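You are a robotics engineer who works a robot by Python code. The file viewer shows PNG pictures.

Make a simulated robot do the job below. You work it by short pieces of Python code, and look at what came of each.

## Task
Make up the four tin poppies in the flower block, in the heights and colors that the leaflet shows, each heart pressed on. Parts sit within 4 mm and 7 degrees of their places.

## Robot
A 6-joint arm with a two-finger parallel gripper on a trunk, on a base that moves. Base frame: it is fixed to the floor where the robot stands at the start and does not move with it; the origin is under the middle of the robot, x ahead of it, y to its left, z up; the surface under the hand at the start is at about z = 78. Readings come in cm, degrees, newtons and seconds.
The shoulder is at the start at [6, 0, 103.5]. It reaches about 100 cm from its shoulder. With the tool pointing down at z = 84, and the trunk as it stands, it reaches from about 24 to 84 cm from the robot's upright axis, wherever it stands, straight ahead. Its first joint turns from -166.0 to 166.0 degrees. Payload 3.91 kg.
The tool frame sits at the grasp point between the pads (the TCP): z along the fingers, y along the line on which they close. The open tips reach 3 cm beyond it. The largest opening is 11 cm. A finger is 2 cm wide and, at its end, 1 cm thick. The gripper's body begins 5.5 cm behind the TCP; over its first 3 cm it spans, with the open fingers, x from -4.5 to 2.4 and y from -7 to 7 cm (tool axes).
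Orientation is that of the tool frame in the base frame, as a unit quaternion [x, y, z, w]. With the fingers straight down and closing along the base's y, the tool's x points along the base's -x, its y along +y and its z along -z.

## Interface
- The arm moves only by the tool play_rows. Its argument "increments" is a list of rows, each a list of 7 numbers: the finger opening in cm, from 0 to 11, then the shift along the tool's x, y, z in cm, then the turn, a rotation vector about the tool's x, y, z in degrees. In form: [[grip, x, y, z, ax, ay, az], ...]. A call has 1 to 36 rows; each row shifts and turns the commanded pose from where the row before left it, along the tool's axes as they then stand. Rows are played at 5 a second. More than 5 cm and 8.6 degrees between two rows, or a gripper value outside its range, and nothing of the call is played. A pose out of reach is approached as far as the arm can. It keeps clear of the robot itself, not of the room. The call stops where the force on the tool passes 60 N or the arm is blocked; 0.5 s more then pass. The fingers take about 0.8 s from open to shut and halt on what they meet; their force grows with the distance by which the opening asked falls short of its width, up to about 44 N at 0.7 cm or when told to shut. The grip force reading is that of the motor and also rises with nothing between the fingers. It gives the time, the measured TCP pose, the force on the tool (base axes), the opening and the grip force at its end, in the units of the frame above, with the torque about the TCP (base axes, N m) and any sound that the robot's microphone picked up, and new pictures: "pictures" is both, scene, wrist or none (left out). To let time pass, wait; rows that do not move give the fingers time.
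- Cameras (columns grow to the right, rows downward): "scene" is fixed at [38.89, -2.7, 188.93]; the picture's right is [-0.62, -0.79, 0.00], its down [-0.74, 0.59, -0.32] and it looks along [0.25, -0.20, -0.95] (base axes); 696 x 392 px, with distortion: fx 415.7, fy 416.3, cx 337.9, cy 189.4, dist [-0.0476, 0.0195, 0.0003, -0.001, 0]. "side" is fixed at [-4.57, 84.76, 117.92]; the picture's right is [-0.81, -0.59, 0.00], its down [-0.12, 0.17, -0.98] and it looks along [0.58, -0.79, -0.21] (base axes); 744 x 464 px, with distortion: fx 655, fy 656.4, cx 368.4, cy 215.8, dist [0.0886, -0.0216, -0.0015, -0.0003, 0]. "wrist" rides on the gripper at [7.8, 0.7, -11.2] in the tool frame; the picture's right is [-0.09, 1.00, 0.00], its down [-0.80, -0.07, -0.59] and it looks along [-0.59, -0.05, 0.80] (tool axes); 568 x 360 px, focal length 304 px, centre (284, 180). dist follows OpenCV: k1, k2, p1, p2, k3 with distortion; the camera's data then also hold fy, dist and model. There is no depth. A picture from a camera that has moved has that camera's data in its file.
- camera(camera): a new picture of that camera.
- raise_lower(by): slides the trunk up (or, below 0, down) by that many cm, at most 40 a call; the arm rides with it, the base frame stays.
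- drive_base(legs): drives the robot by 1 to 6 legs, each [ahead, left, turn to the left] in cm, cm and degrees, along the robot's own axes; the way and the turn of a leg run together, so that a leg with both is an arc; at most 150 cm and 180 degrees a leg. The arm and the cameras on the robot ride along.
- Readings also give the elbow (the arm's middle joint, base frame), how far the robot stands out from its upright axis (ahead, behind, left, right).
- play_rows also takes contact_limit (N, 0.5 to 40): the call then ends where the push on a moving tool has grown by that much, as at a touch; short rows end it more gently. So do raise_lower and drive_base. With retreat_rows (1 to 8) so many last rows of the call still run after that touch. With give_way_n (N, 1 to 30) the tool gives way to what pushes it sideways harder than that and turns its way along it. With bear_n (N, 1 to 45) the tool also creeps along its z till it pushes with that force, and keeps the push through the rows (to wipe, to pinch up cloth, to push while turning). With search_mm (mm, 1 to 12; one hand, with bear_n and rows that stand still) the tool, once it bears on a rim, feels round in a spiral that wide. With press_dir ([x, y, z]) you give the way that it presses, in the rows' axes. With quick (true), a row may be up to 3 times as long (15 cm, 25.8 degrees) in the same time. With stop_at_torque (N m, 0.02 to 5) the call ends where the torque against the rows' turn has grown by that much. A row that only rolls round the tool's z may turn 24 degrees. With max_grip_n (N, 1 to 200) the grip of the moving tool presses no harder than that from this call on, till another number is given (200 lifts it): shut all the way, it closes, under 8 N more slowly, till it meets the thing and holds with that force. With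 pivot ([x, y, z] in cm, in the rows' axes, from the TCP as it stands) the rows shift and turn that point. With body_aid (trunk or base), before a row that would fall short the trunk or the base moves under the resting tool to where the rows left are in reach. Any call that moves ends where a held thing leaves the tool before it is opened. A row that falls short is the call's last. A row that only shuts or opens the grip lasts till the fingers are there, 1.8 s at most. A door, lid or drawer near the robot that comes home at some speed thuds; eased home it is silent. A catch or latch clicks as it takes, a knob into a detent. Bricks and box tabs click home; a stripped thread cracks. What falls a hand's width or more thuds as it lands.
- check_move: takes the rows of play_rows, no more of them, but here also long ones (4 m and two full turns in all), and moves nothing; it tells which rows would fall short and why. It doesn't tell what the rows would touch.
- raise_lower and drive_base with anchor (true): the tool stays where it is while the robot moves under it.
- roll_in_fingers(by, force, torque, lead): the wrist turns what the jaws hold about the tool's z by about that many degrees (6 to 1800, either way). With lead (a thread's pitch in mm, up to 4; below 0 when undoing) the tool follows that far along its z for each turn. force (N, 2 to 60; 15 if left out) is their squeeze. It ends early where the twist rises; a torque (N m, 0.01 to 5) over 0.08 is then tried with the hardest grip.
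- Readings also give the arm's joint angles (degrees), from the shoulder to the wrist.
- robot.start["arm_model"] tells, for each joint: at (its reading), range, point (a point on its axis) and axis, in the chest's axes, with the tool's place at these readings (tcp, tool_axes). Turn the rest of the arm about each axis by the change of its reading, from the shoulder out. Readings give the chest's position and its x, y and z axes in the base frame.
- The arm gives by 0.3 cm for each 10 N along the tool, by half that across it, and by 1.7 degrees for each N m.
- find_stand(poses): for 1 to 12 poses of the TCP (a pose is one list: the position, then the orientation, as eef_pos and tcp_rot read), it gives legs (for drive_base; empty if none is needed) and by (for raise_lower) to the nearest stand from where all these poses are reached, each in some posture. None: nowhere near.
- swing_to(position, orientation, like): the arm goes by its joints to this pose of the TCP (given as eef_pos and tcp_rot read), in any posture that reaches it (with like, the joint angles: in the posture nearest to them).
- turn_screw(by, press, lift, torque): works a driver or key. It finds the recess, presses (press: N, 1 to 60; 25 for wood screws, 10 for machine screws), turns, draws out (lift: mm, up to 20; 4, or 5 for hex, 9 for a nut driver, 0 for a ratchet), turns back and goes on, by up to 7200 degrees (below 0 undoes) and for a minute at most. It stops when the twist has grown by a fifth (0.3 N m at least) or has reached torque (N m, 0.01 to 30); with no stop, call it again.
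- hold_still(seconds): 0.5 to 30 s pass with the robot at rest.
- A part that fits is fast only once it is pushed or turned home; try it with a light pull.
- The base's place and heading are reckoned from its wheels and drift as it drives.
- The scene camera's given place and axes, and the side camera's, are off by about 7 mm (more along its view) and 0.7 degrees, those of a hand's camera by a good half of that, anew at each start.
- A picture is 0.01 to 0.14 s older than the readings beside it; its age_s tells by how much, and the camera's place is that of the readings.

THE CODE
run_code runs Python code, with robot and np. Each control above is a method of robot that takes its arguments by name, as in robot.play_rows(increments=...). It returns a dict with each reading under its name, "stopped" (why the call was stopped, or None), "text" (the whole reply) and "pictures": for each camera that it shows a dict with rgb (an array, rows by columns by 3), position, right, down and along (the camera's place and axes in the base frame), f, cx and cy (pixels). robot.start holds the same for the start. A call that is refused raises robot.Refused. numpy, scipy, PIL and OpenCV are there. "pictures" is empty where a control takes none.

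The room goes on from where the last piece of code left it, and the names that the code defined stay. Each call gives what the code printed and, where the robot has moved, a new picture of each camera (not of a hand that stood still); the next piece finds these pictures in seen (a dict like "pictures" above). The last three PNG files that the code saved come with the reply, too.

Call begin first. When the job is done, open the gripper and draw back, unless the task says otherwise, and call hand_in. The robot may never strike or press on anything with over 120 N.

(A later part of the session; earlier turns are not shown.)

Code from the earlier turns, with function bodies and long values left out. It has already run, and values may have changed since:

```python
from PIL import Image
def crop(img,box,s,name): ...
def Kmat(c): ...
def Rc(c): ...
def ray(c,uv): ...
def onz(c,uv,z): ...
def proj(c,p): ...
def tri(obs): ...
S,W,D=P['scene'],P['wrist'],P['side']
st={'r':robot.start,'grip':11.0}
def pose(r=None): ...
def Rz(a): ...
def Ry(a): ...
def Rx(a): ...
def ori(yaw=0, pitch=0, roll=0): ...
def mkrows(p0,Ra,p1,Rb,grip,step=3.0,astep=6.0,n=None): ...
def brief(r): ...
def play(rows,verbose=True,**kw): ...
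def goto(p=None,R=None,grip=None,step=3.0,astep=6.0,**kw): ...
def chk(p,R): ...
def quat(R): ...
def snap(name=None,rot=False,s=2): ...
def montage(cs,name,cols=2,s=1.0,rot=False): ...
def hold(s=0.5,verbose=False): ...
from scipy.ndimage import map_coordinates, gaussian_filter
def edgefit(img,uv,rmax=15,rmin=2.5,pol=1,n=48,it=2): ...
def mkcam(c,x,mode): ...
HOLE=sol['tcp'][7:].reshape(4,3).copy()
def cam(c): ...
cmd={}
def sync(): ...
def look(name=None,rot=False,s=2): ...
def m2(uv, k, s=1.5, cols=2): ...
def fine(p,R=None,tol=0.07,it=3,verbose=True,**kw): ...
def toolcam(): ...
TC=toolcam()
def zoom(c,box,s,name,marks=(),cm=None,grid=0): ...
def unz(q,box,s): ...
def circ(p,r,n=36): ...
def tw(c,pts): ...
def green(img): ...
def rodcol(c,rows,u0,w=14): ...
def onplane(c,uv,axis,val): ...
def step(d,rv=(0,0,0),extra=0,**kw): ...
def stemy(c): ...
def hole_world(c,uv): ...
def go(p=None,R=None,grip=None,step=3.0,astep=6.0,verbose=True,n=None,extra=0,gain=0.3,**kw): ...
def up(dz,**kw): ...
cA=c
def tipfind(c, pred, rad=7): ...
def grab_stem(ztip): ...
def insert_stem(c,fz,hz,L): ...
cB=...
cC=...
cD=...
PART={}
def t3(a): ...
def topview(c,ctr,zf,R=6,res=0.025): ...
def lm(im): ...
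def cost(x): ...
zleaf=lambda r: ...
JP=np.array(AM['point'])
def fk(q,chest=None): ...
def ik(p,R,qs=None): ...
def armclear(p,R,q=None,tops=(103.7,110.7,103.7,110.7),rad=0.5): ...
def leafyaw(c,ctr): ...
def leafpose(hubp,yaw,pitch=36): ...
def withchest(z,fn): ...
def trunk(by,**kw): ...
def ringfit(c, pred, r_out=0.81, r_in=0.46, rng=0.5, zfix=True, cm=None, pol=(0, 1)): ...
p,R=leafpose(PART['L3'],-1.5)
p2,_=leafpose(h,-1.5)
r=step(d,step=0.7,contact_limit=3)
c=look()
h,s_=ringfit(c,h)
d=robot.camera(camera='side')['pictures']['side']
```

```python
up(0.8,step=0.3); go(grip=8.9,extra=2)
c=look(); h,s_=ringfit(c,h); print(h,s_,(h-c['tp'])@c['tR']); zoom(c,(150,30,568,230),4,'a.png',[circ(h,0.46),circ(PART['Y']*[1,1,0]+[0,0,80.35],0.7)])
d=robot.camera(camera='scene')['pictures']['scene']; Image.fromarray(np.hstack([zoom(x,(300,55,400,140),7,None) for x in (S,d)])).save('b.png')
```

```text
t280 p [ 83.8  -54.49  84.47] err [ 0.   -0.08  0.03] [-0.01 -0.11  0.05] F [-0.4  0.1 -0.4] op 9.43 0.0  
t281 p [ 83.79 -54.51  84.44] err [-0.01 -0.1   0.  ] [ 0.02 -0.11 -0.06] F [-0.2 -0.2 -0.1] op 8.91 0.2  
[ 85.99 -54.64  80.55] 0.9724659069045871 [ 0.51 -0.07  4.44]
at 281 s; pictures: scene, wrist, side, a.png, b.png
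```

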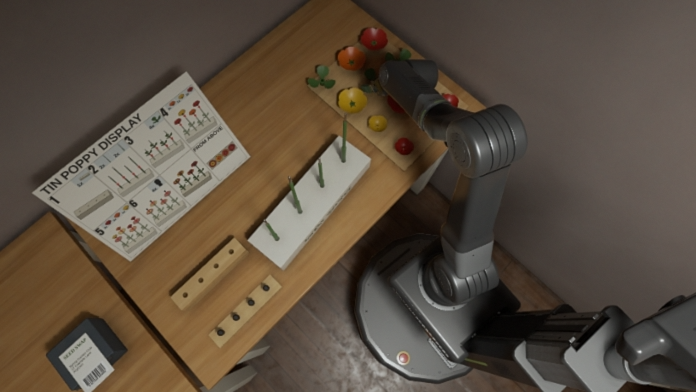

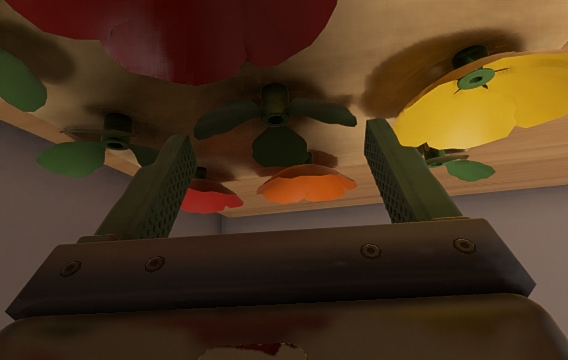

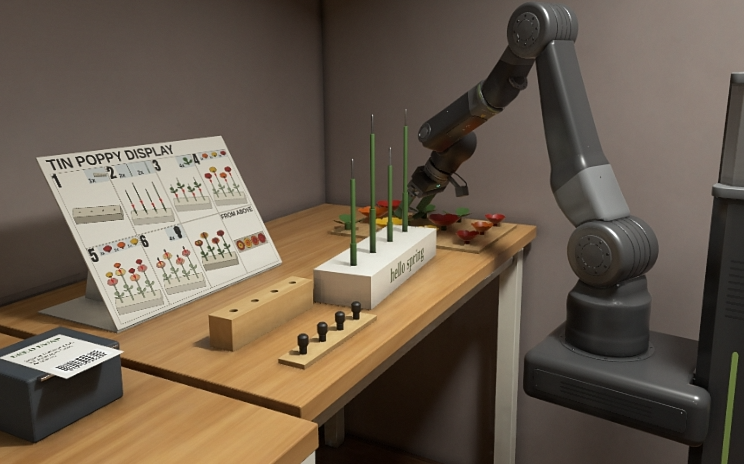

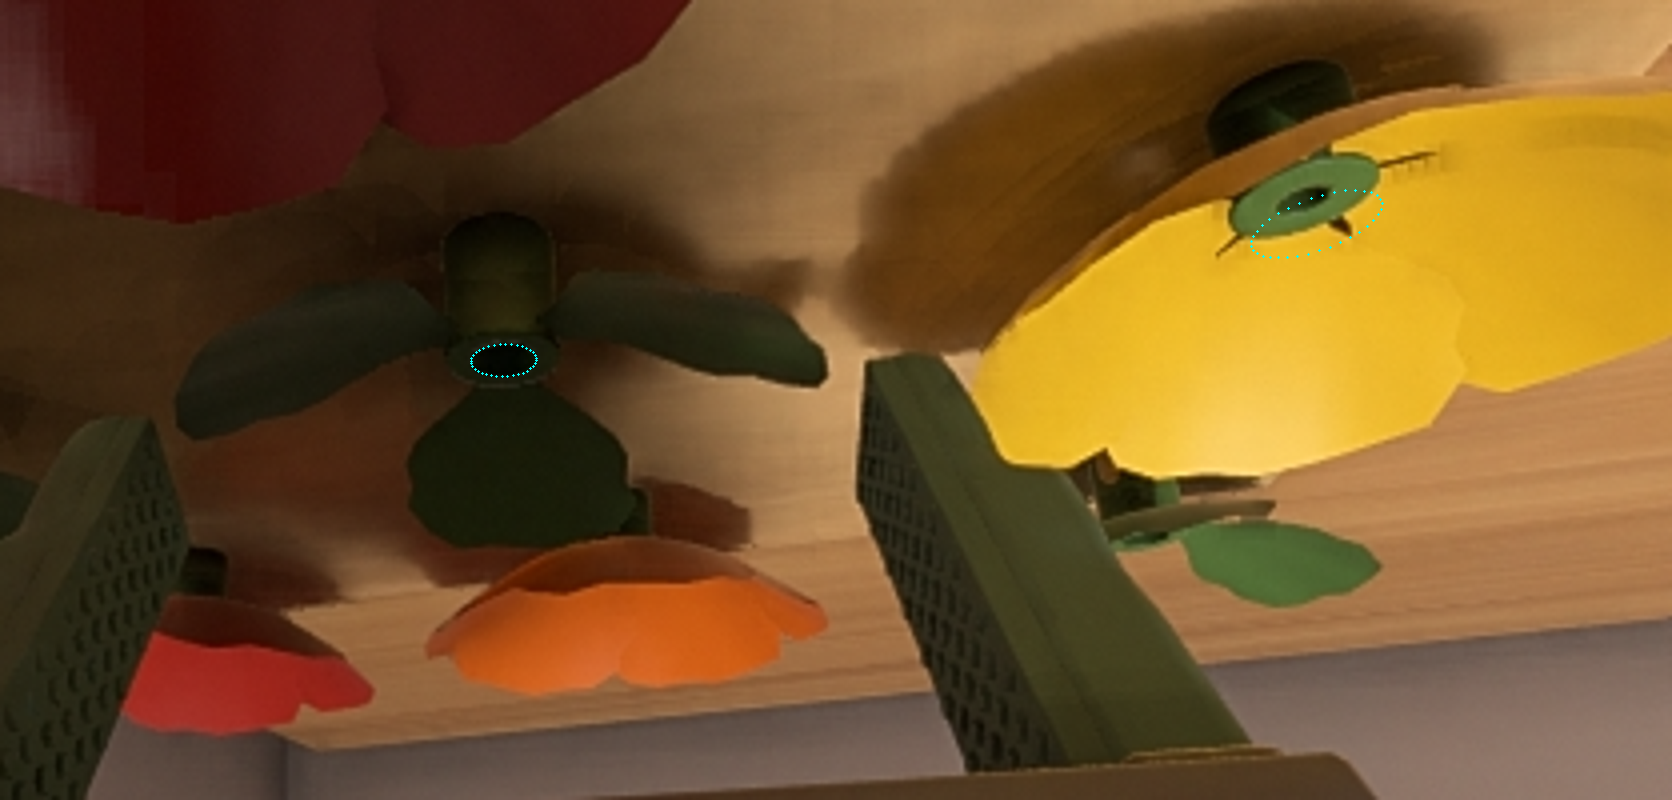

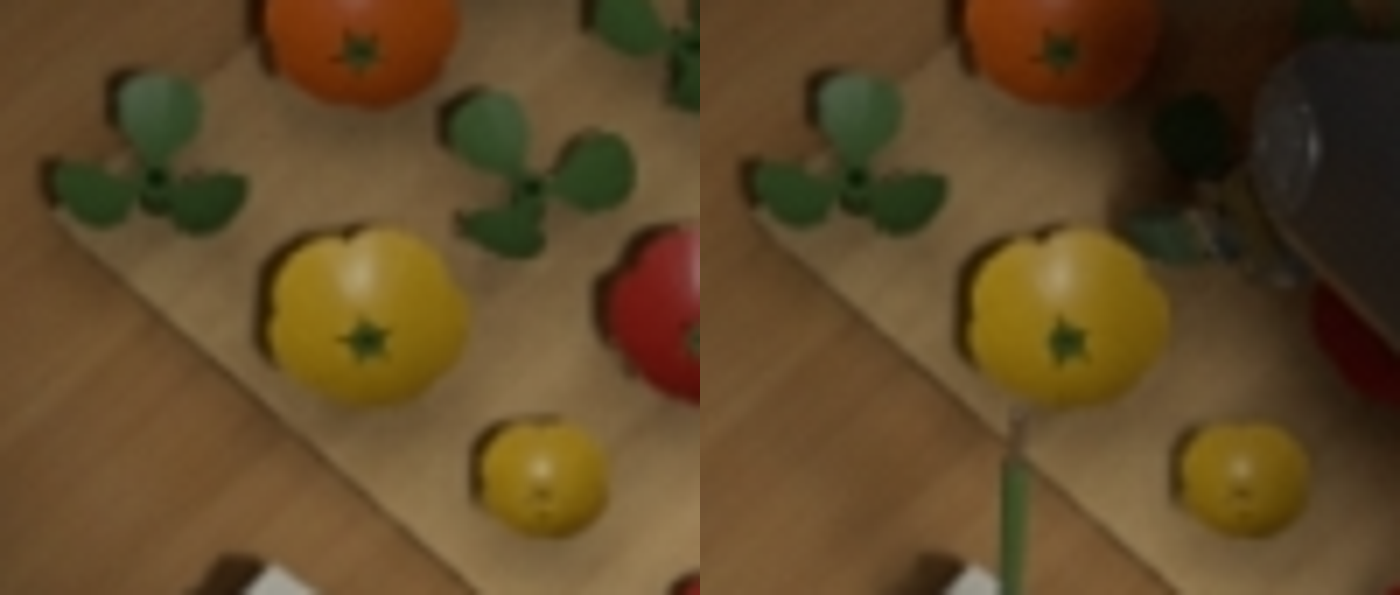

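```python
step([0.1,-0.12,0]); r=up(-1.25,step=0.25,contact_limit=2.5)
c1=look(); print(ringfit(c1,h))
go(grip=0,extra=3,max_grip_n=7); hold(0.8,True)
c=look(); h2,s_=ringfit(c,h); print(h2,s_,(h2-c['tp'])@c['tR'])
Image.fromarray(np.vstack([zoom(x,(150,60,568,200),4,None,[circ(h2,0.46)]) for x in (c1,c)])).save('a.png')
```

```text
t283 p [ 83.9  -54.67  83.38] err [ 0.   -0.14  0.19] [ 0.1  -0.11  0.09] F [0.2 0.9 0.7] op 8.91 0.1  
(array([ 86.33, -54.66,  80.55]), np.float64(0.9609815716917007))
t285 p [ 83.93 -54.72  83.42] err [ 0.03 -0.19  0.23] [-0.01 -0.    0.05] F [ 0.5 -1.6  3. ] op 8.13 8.8  
t286.2 p [ 83.92 -54.72  83.42] z [ 0.59 -0.02 -0.81] F [-0.3  0.6  2.6] T [ 0.   -0.04  0.  ] op 8.13 9.0 stop: None {}
[ 86.35 -54.81  80.55] 0.9701678823977845 [-0.28 -0.04  3.75]
at 287 s; pictures: scene, wrist, side, a.png
```

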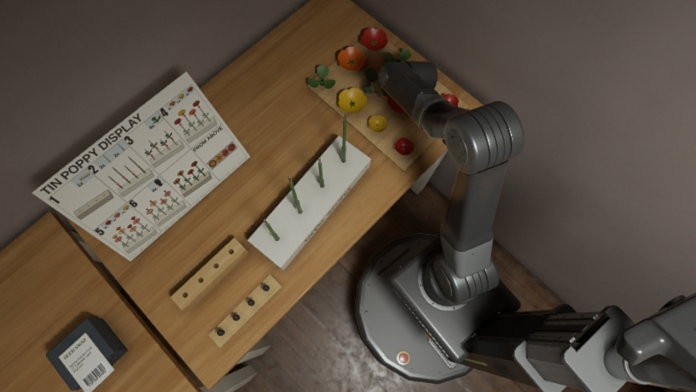

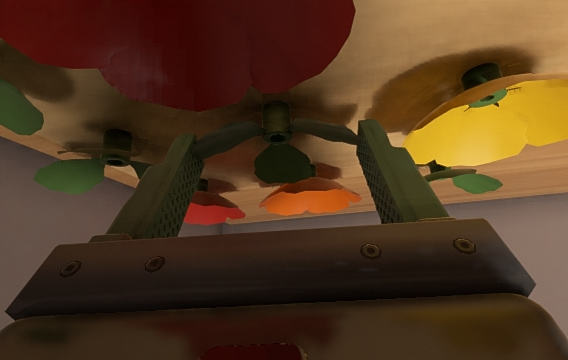

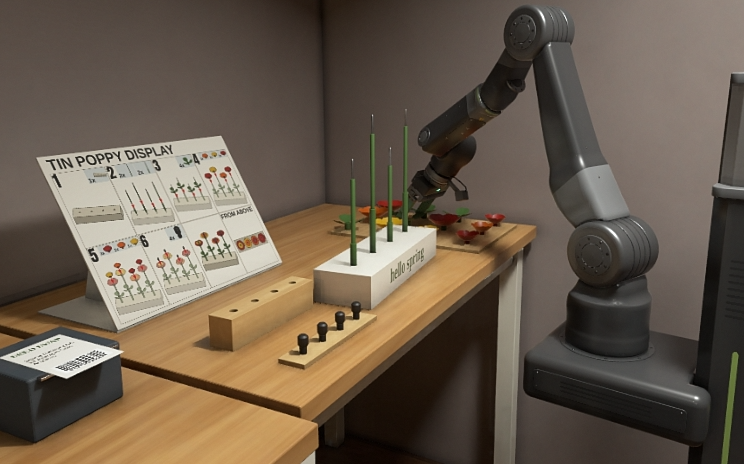

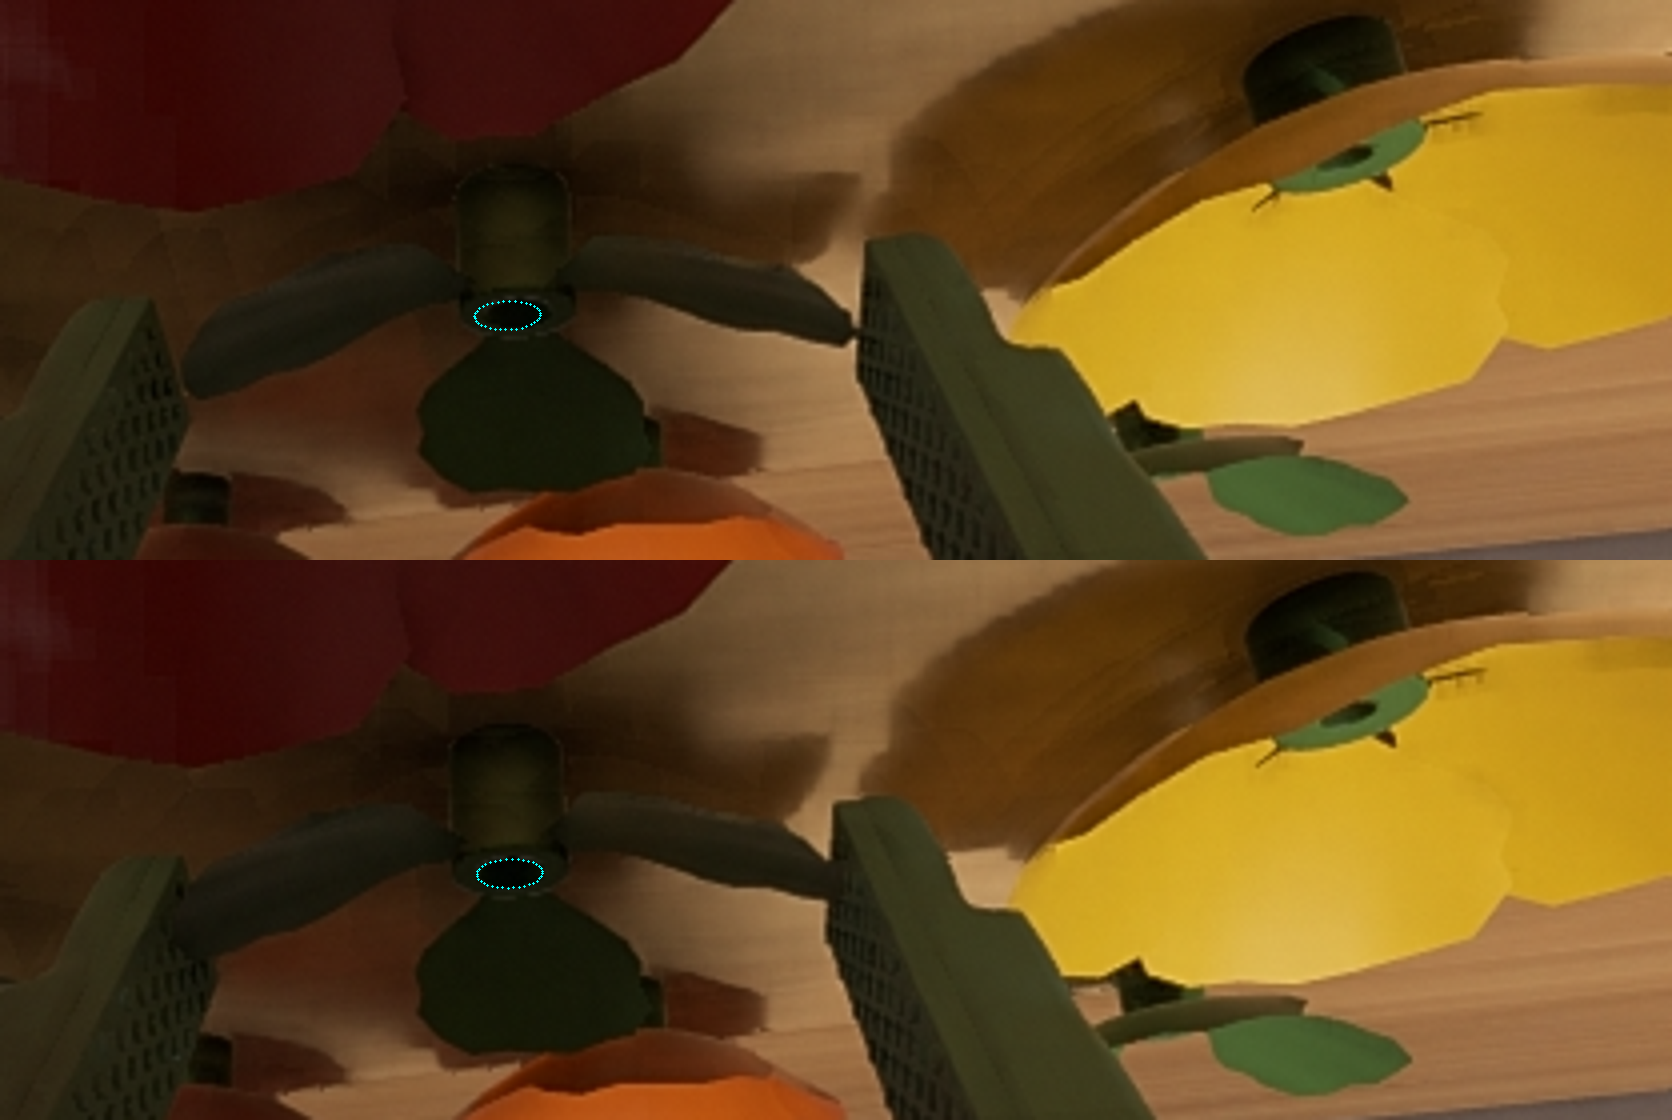

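```python
b_=(150,60)
print(onplane(TC,unz((185,935-560),b_,4),1,-4.1),onplane(TC,unz((840,885-560),b_,4),1,4.1))
print('finger corners',onplane(TC,unz((182,858-560),b_,4),1,-4.07),onplane(TC,unz((215,970-560),b_,4),1,-4.07),onplane(TC,unz((833,803-560),b_,4),1,4.07),onplane(TC,unz((825,935-560),b_,4),1,4.07))
cg=c
r=up(1.0,step=0.2,contact_limit=5); r=up(3,step=0.5,contact_limit=4)
c=look(); Image.fromarray(np.vstack([zoom(x,(170,70,400,200),6,None,[proj(cam(cg),circ(h2,0.46))]) for x in (cg,c)])).save('a.png')
```

```text
[ 0.18 -4.1   1.88] [0.33 4.1  1.73]
finger corners [ 0.97 -4.07  2.45] [-0.75 -4.07  2.5 ] [1.16 4.07 2.28] [-0.68  4.07  2.22]
t288 p [ 83.94 -54.63  84.35] err [ 0.04 -0.1   0.16] [0.1  0.11 0.09] F [ 0.6  0.2 -0.1] op 8.13 8.7  
t290 p [ 83.85 -54.58  87.27] err [-0.05 -0.05  0.08] [ 0.13  0.11 -0.02] F [-0.7  0.   1. ] op 8.13 8.5
at 290 s; pictures: scene, wrist, side, a.png
```

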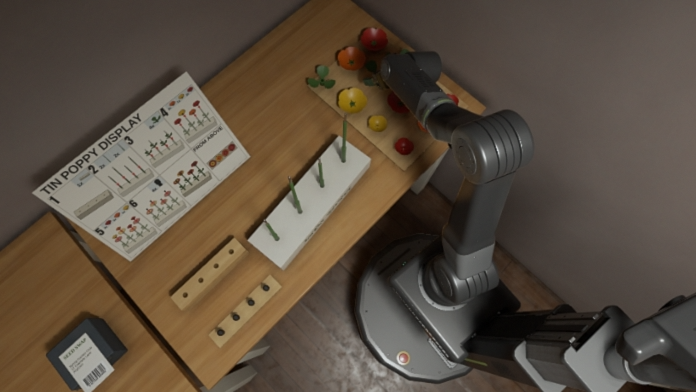

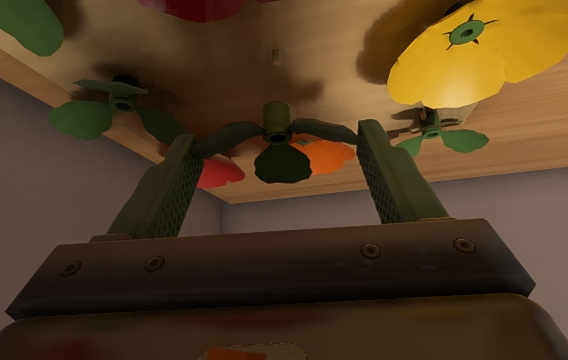

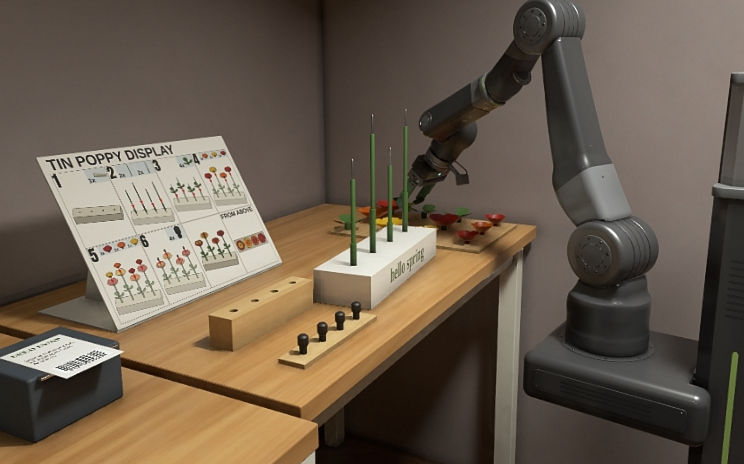

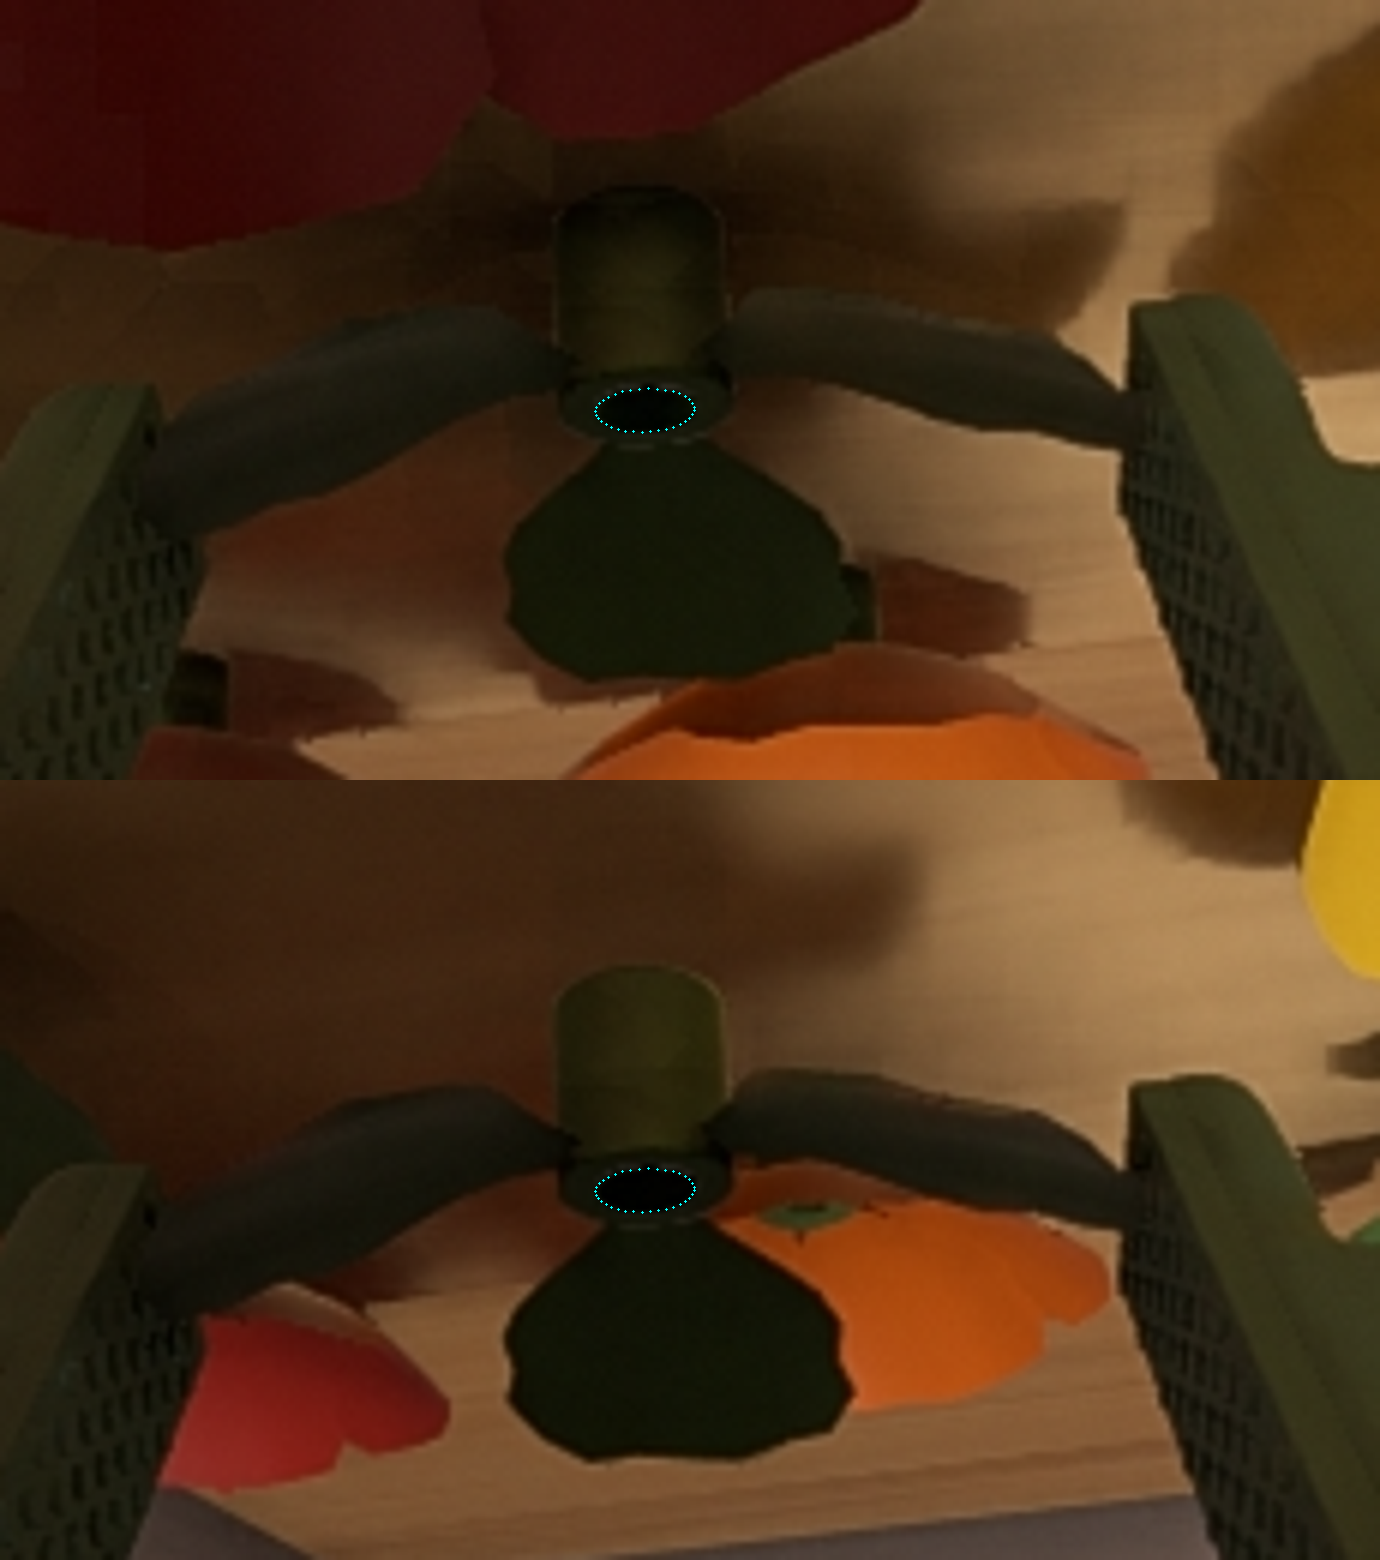

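```python
def side(): 
    d=dict(robot.camera(camera='side')['pictures']['side']); return d
uvh=proj(cam(cg),h2)
o_,v_=ray(TC,uvh); R36=ori(0,36,0); 
def hub_in_tool(uv,horiz,R=R36):
    o_,v_=ray(TC,uv); t=(horiz-(R@o_)[0])/(R@v_)[0]; return o_+t*v_
Ht=hub_in_tool(uvh,2.08); print(Ht,R36@Ht)
TIP=np.array([[64.55,-4.3,103.6],[66.5,-12.95,110.6],[68.75,-21.65,103.6],[70.7,-30.55,110.6]])
for cc,i in((cD,0),(cB,1),(cC,2),(cA,3)):
    u=tipfind(cc,TIP[i],9); print(i,onz(cam(cc),u+[0.4,0.8],TIP[i][2]-0.2))
trunk(18); up(14,verbose=False)
RL=ori(14,36,0)
def tcp_for(hubtop,R,Ht): return np.array(hubtop,float)-R@Ht
pa=tcp_for(TIP[0]+[0,0,1.8+1.0],RL,Ht); print(pa,armclear(pa,RL))
go([pa[0],pa[1],119],RL,step=2.5); go(pa,RL,step=1.5,contact_limit=3)
c=look(); zoom(c,(220,30,340,160),7,'a.png',[TIP[0]])
d=side(); zoom(d,(325,125,385,190),14,'b.png')
```

```text
[-0.09 -0.02  3.41] [ 2.08 -0.02 -2.7 ]
0 [ 64.54  -4.27 103.4 ]
1 [ 66.68 -12.84 110.4 ]
2 [ 68.75 -21.61 103.4 ]
3 [ 70.85 -30.41 110.4 ]
trunk 18 p [ 83.89 -54.6  105.25] err [ 0.01 -0.06  0.04] F [-0.1, 0.7, 0.0] chest [23.15, -35.23, 103.38] 
[ 62.53  -4.79 109.1 ] (array([-59.,  14.,   0., 111., -44.,  37.,  77.]), np.float64(0.0), {'fore': 19.1, 'wr': 17.0, 'w2': 11.3, 'body': 5.3, 'back': 8.5, 'cam': 12.4})
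t300 p [ 62.43  -4.66 119.05] err [-0.1   0.13  0.05] [ 0.15 -0.01  0.06] F [ 0.8 -0.1 -0.4] op 8.13 9.0  
t304 p [ 62.58  -4.97 109.03] err [ 0.05 -0.18 -0.07] [ 0.15 -0.01  0.06] F [0.2 0.6 0.3] op 8.13 8.8
at 305 s; pictures: scene, wrist, side, a.png, b.png
```

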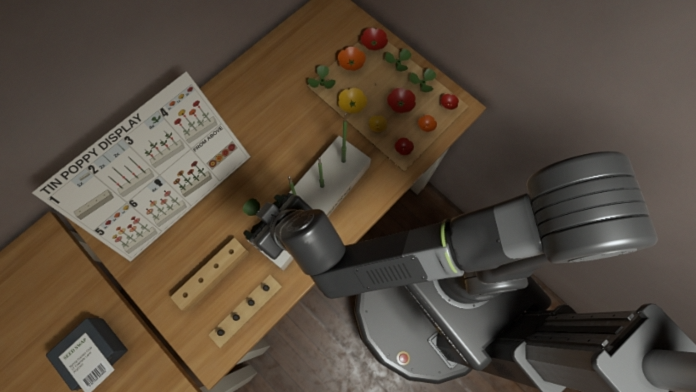

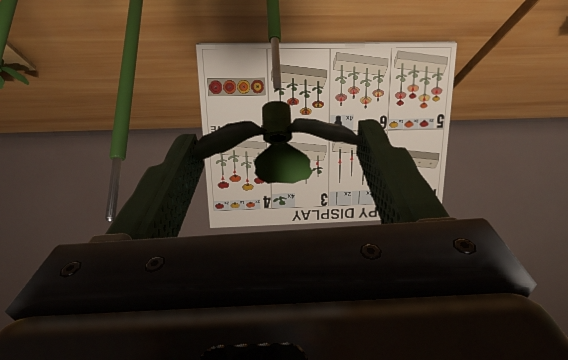

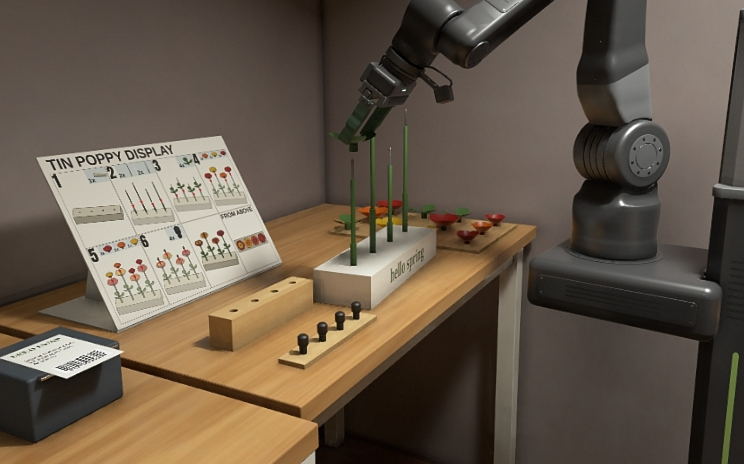

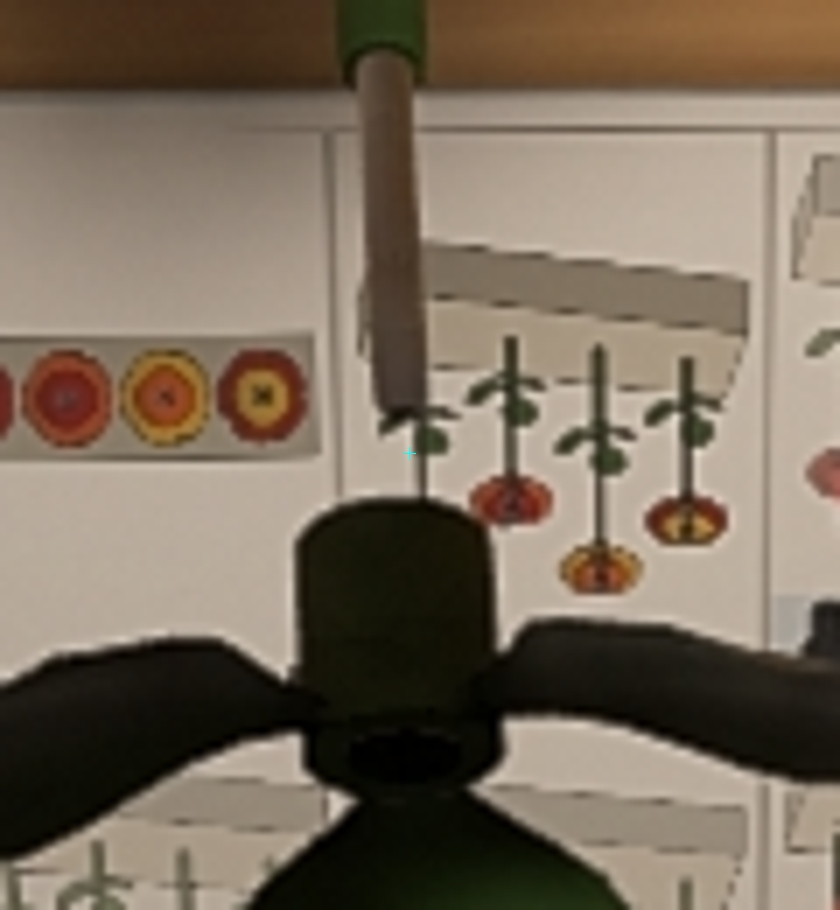

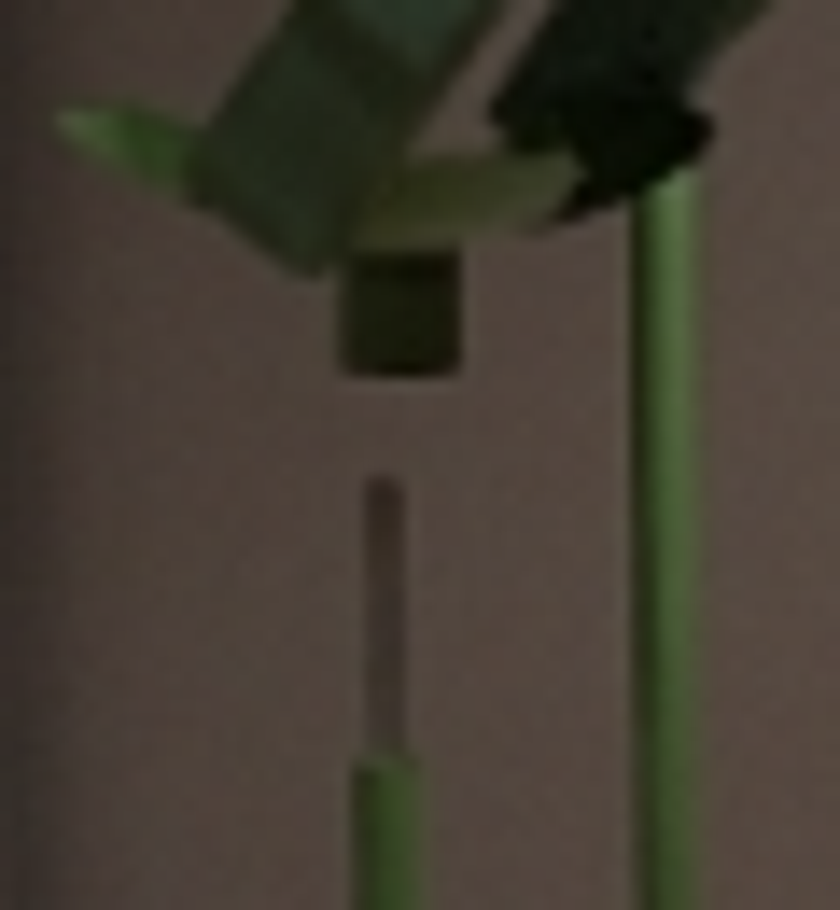

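```python
def solve_shift(w_cm,s_cm,i,ey=None):
    # w_cm: pin minus part along tool y; s_cm: pin minus part along the side picture's right
    ey=cmd['R'][:2,1] if ey is None else ey; v=TIP[i][:2]-D['position'][:2]; v/=np.linalg.norm(v); rs=np.array([v[1],-v[0]])
    return np.linalg.solve(np.array([ey,rs]),[w_cm,s_cm])
def spx(i): return float((TIP[i]-D['position'])@D['along']/655)
dxy=solve_shift(0.125,-1.14*spx(0),0); print(dxy); step([*dxy,0])
def both(name,i,wbox=(235,40,325,200),ws=5.5,v0=None):
    c=look(); d=side(); u=proj(D,TIP[i])+[3.5,1]; 
    if v0 is not None: u[1]=v0
    sb=(int(u[0])-22,int(u[1])-30,int(u[0])+22,int(u[1])+50)
    a=zoom(c,wbox,ws,None); b=zoom(d,sb,11,None); H=max(len(a),len(b)); pad=lambda x: np.pad(x,((0,H-len(x)),(0,0),(0,0)))
    im=np.hstack([pad(a),pad(b)]); im=(255*(im/255.)**0.7).astype(np.uint8); Image.fromarray(im).save(name); return c,d
trunk(-0.9,contact_limit=3); both('a.png',0)
r=trunk(-3.2,contact_limit=2.5); c,d=both('b.png',0)
```

```text
[0.13 0.16]
trunk -0.9 p [ 62.73  -4.79 108.23] err [ 0.06 -0.11  0.05] F [0.4, -0.3, -0.1] chest [22.96, -35.26, 102.73] 
trunk -3.2 p [ 62.86  -4.84 104.88] err [ 0.19 -0.16 -0.1 ] F [0.2, -0.1, -0.1] chest [23.04, -35.27, 99.81]
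at 310 s; pictures: scene, wrist, side, a.png, b.png
```

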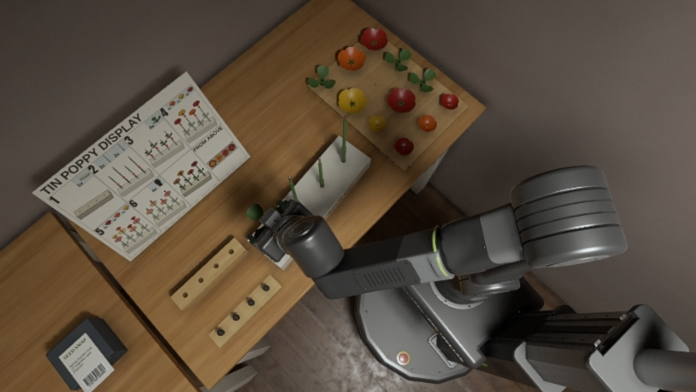

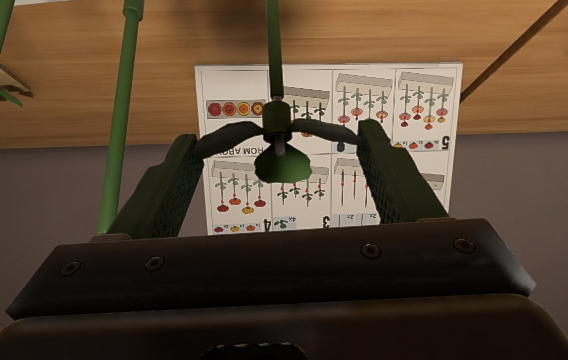

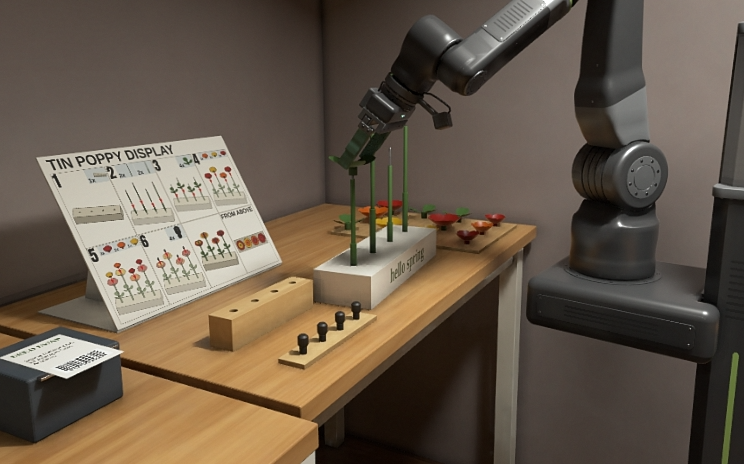

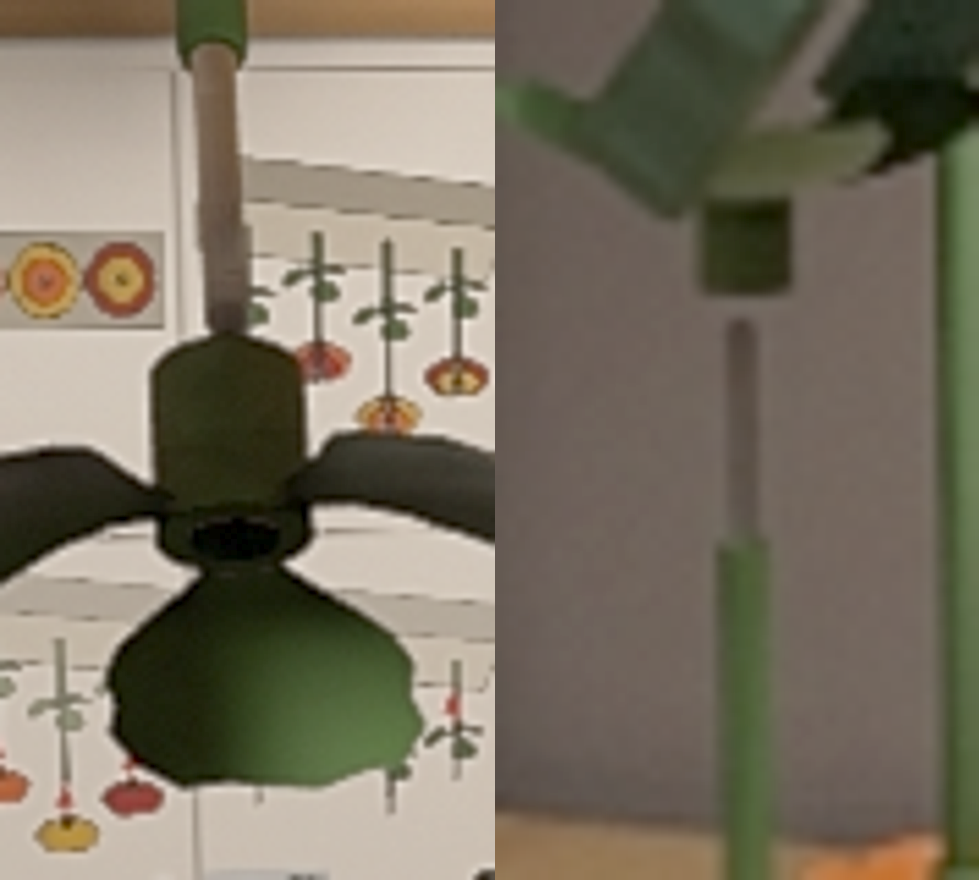

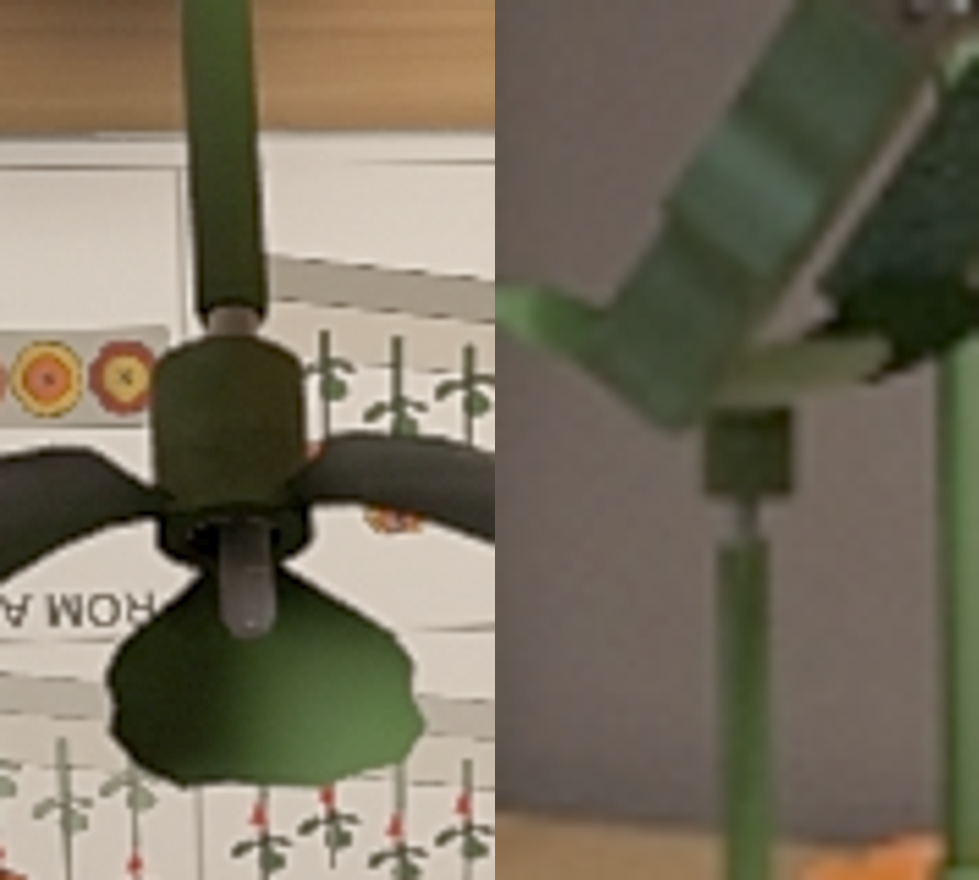

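```python
dxy=solve_shift(0.07,-0.09,0); step([*dxy,0])
r=trunk(-2.0,contact_limit=2.5)
if not r['stopped']:
    r=trunk(-5.0,contact_limit=2.5)
c,d=both('a.png',0,v0=205)
```

```text
trunk -2.0 p [ 62.69  -4.78 103.01] err [-0.03 -0.18  0.03] F [0.4, 0.4, -0.2] chest [22.98, -35.3, 97.6] 
trunk -5.0 p [62.64 -4.61 97.91] err [-0.08 -0.01 -0.07] F [0.3, 1.0, -0.8] chest [23.11, -35.3, 92.68]
at 317 s; pictures: scene, wrist, side, a.png
```

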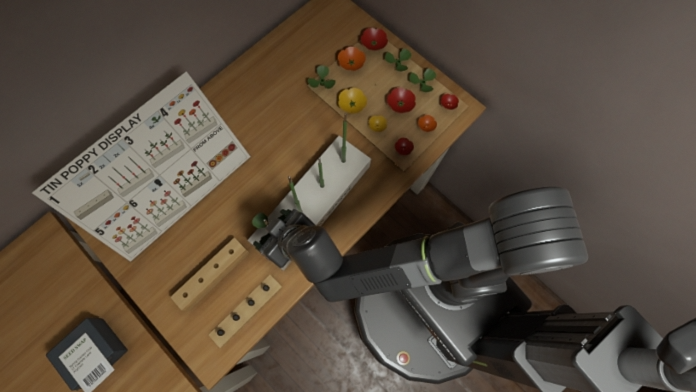

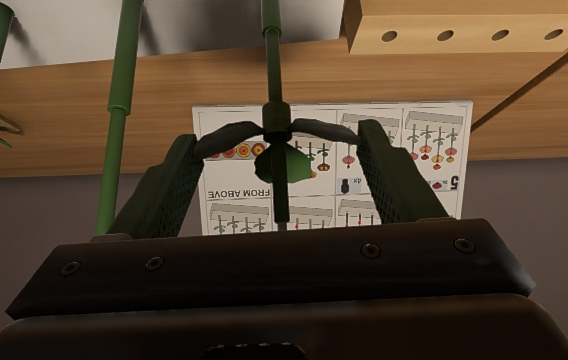

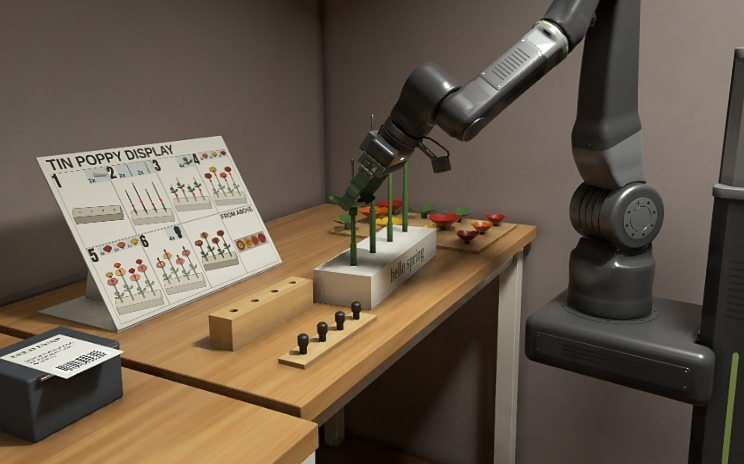

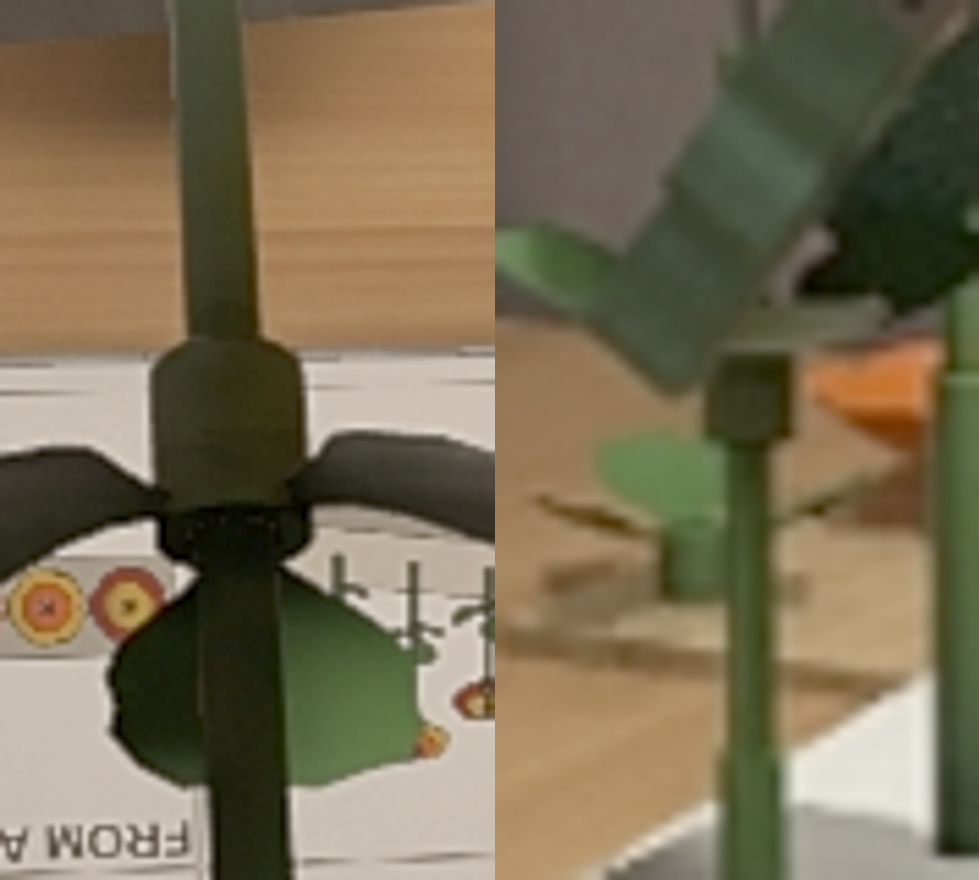

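```python
r=trunk(-4.95,contact_limit=2.5)
c,d=both('a.png',0,v0=215)
if not r['stopped']:
    go(grip=9.3,extra=3)
    c,d=both('b.png',0,v0=215)
```

```text
trunk -4.95 p [62.82 -4.65 93.01] err [ 0.1  -0.05 -0.02] F [1.0, -0.3, 0.0] chest [23.04, -35.21, 87.82] 
t322 p [62.76 -4.66 93.02] err [ 0.04 -0.06 -0.01] [ 0.15 -0.01  0.06] F [0.6 0.3 0. ] op 9.32 0.0
at 323 s; pictures: scene, wrist, side, a.png, b.png
```

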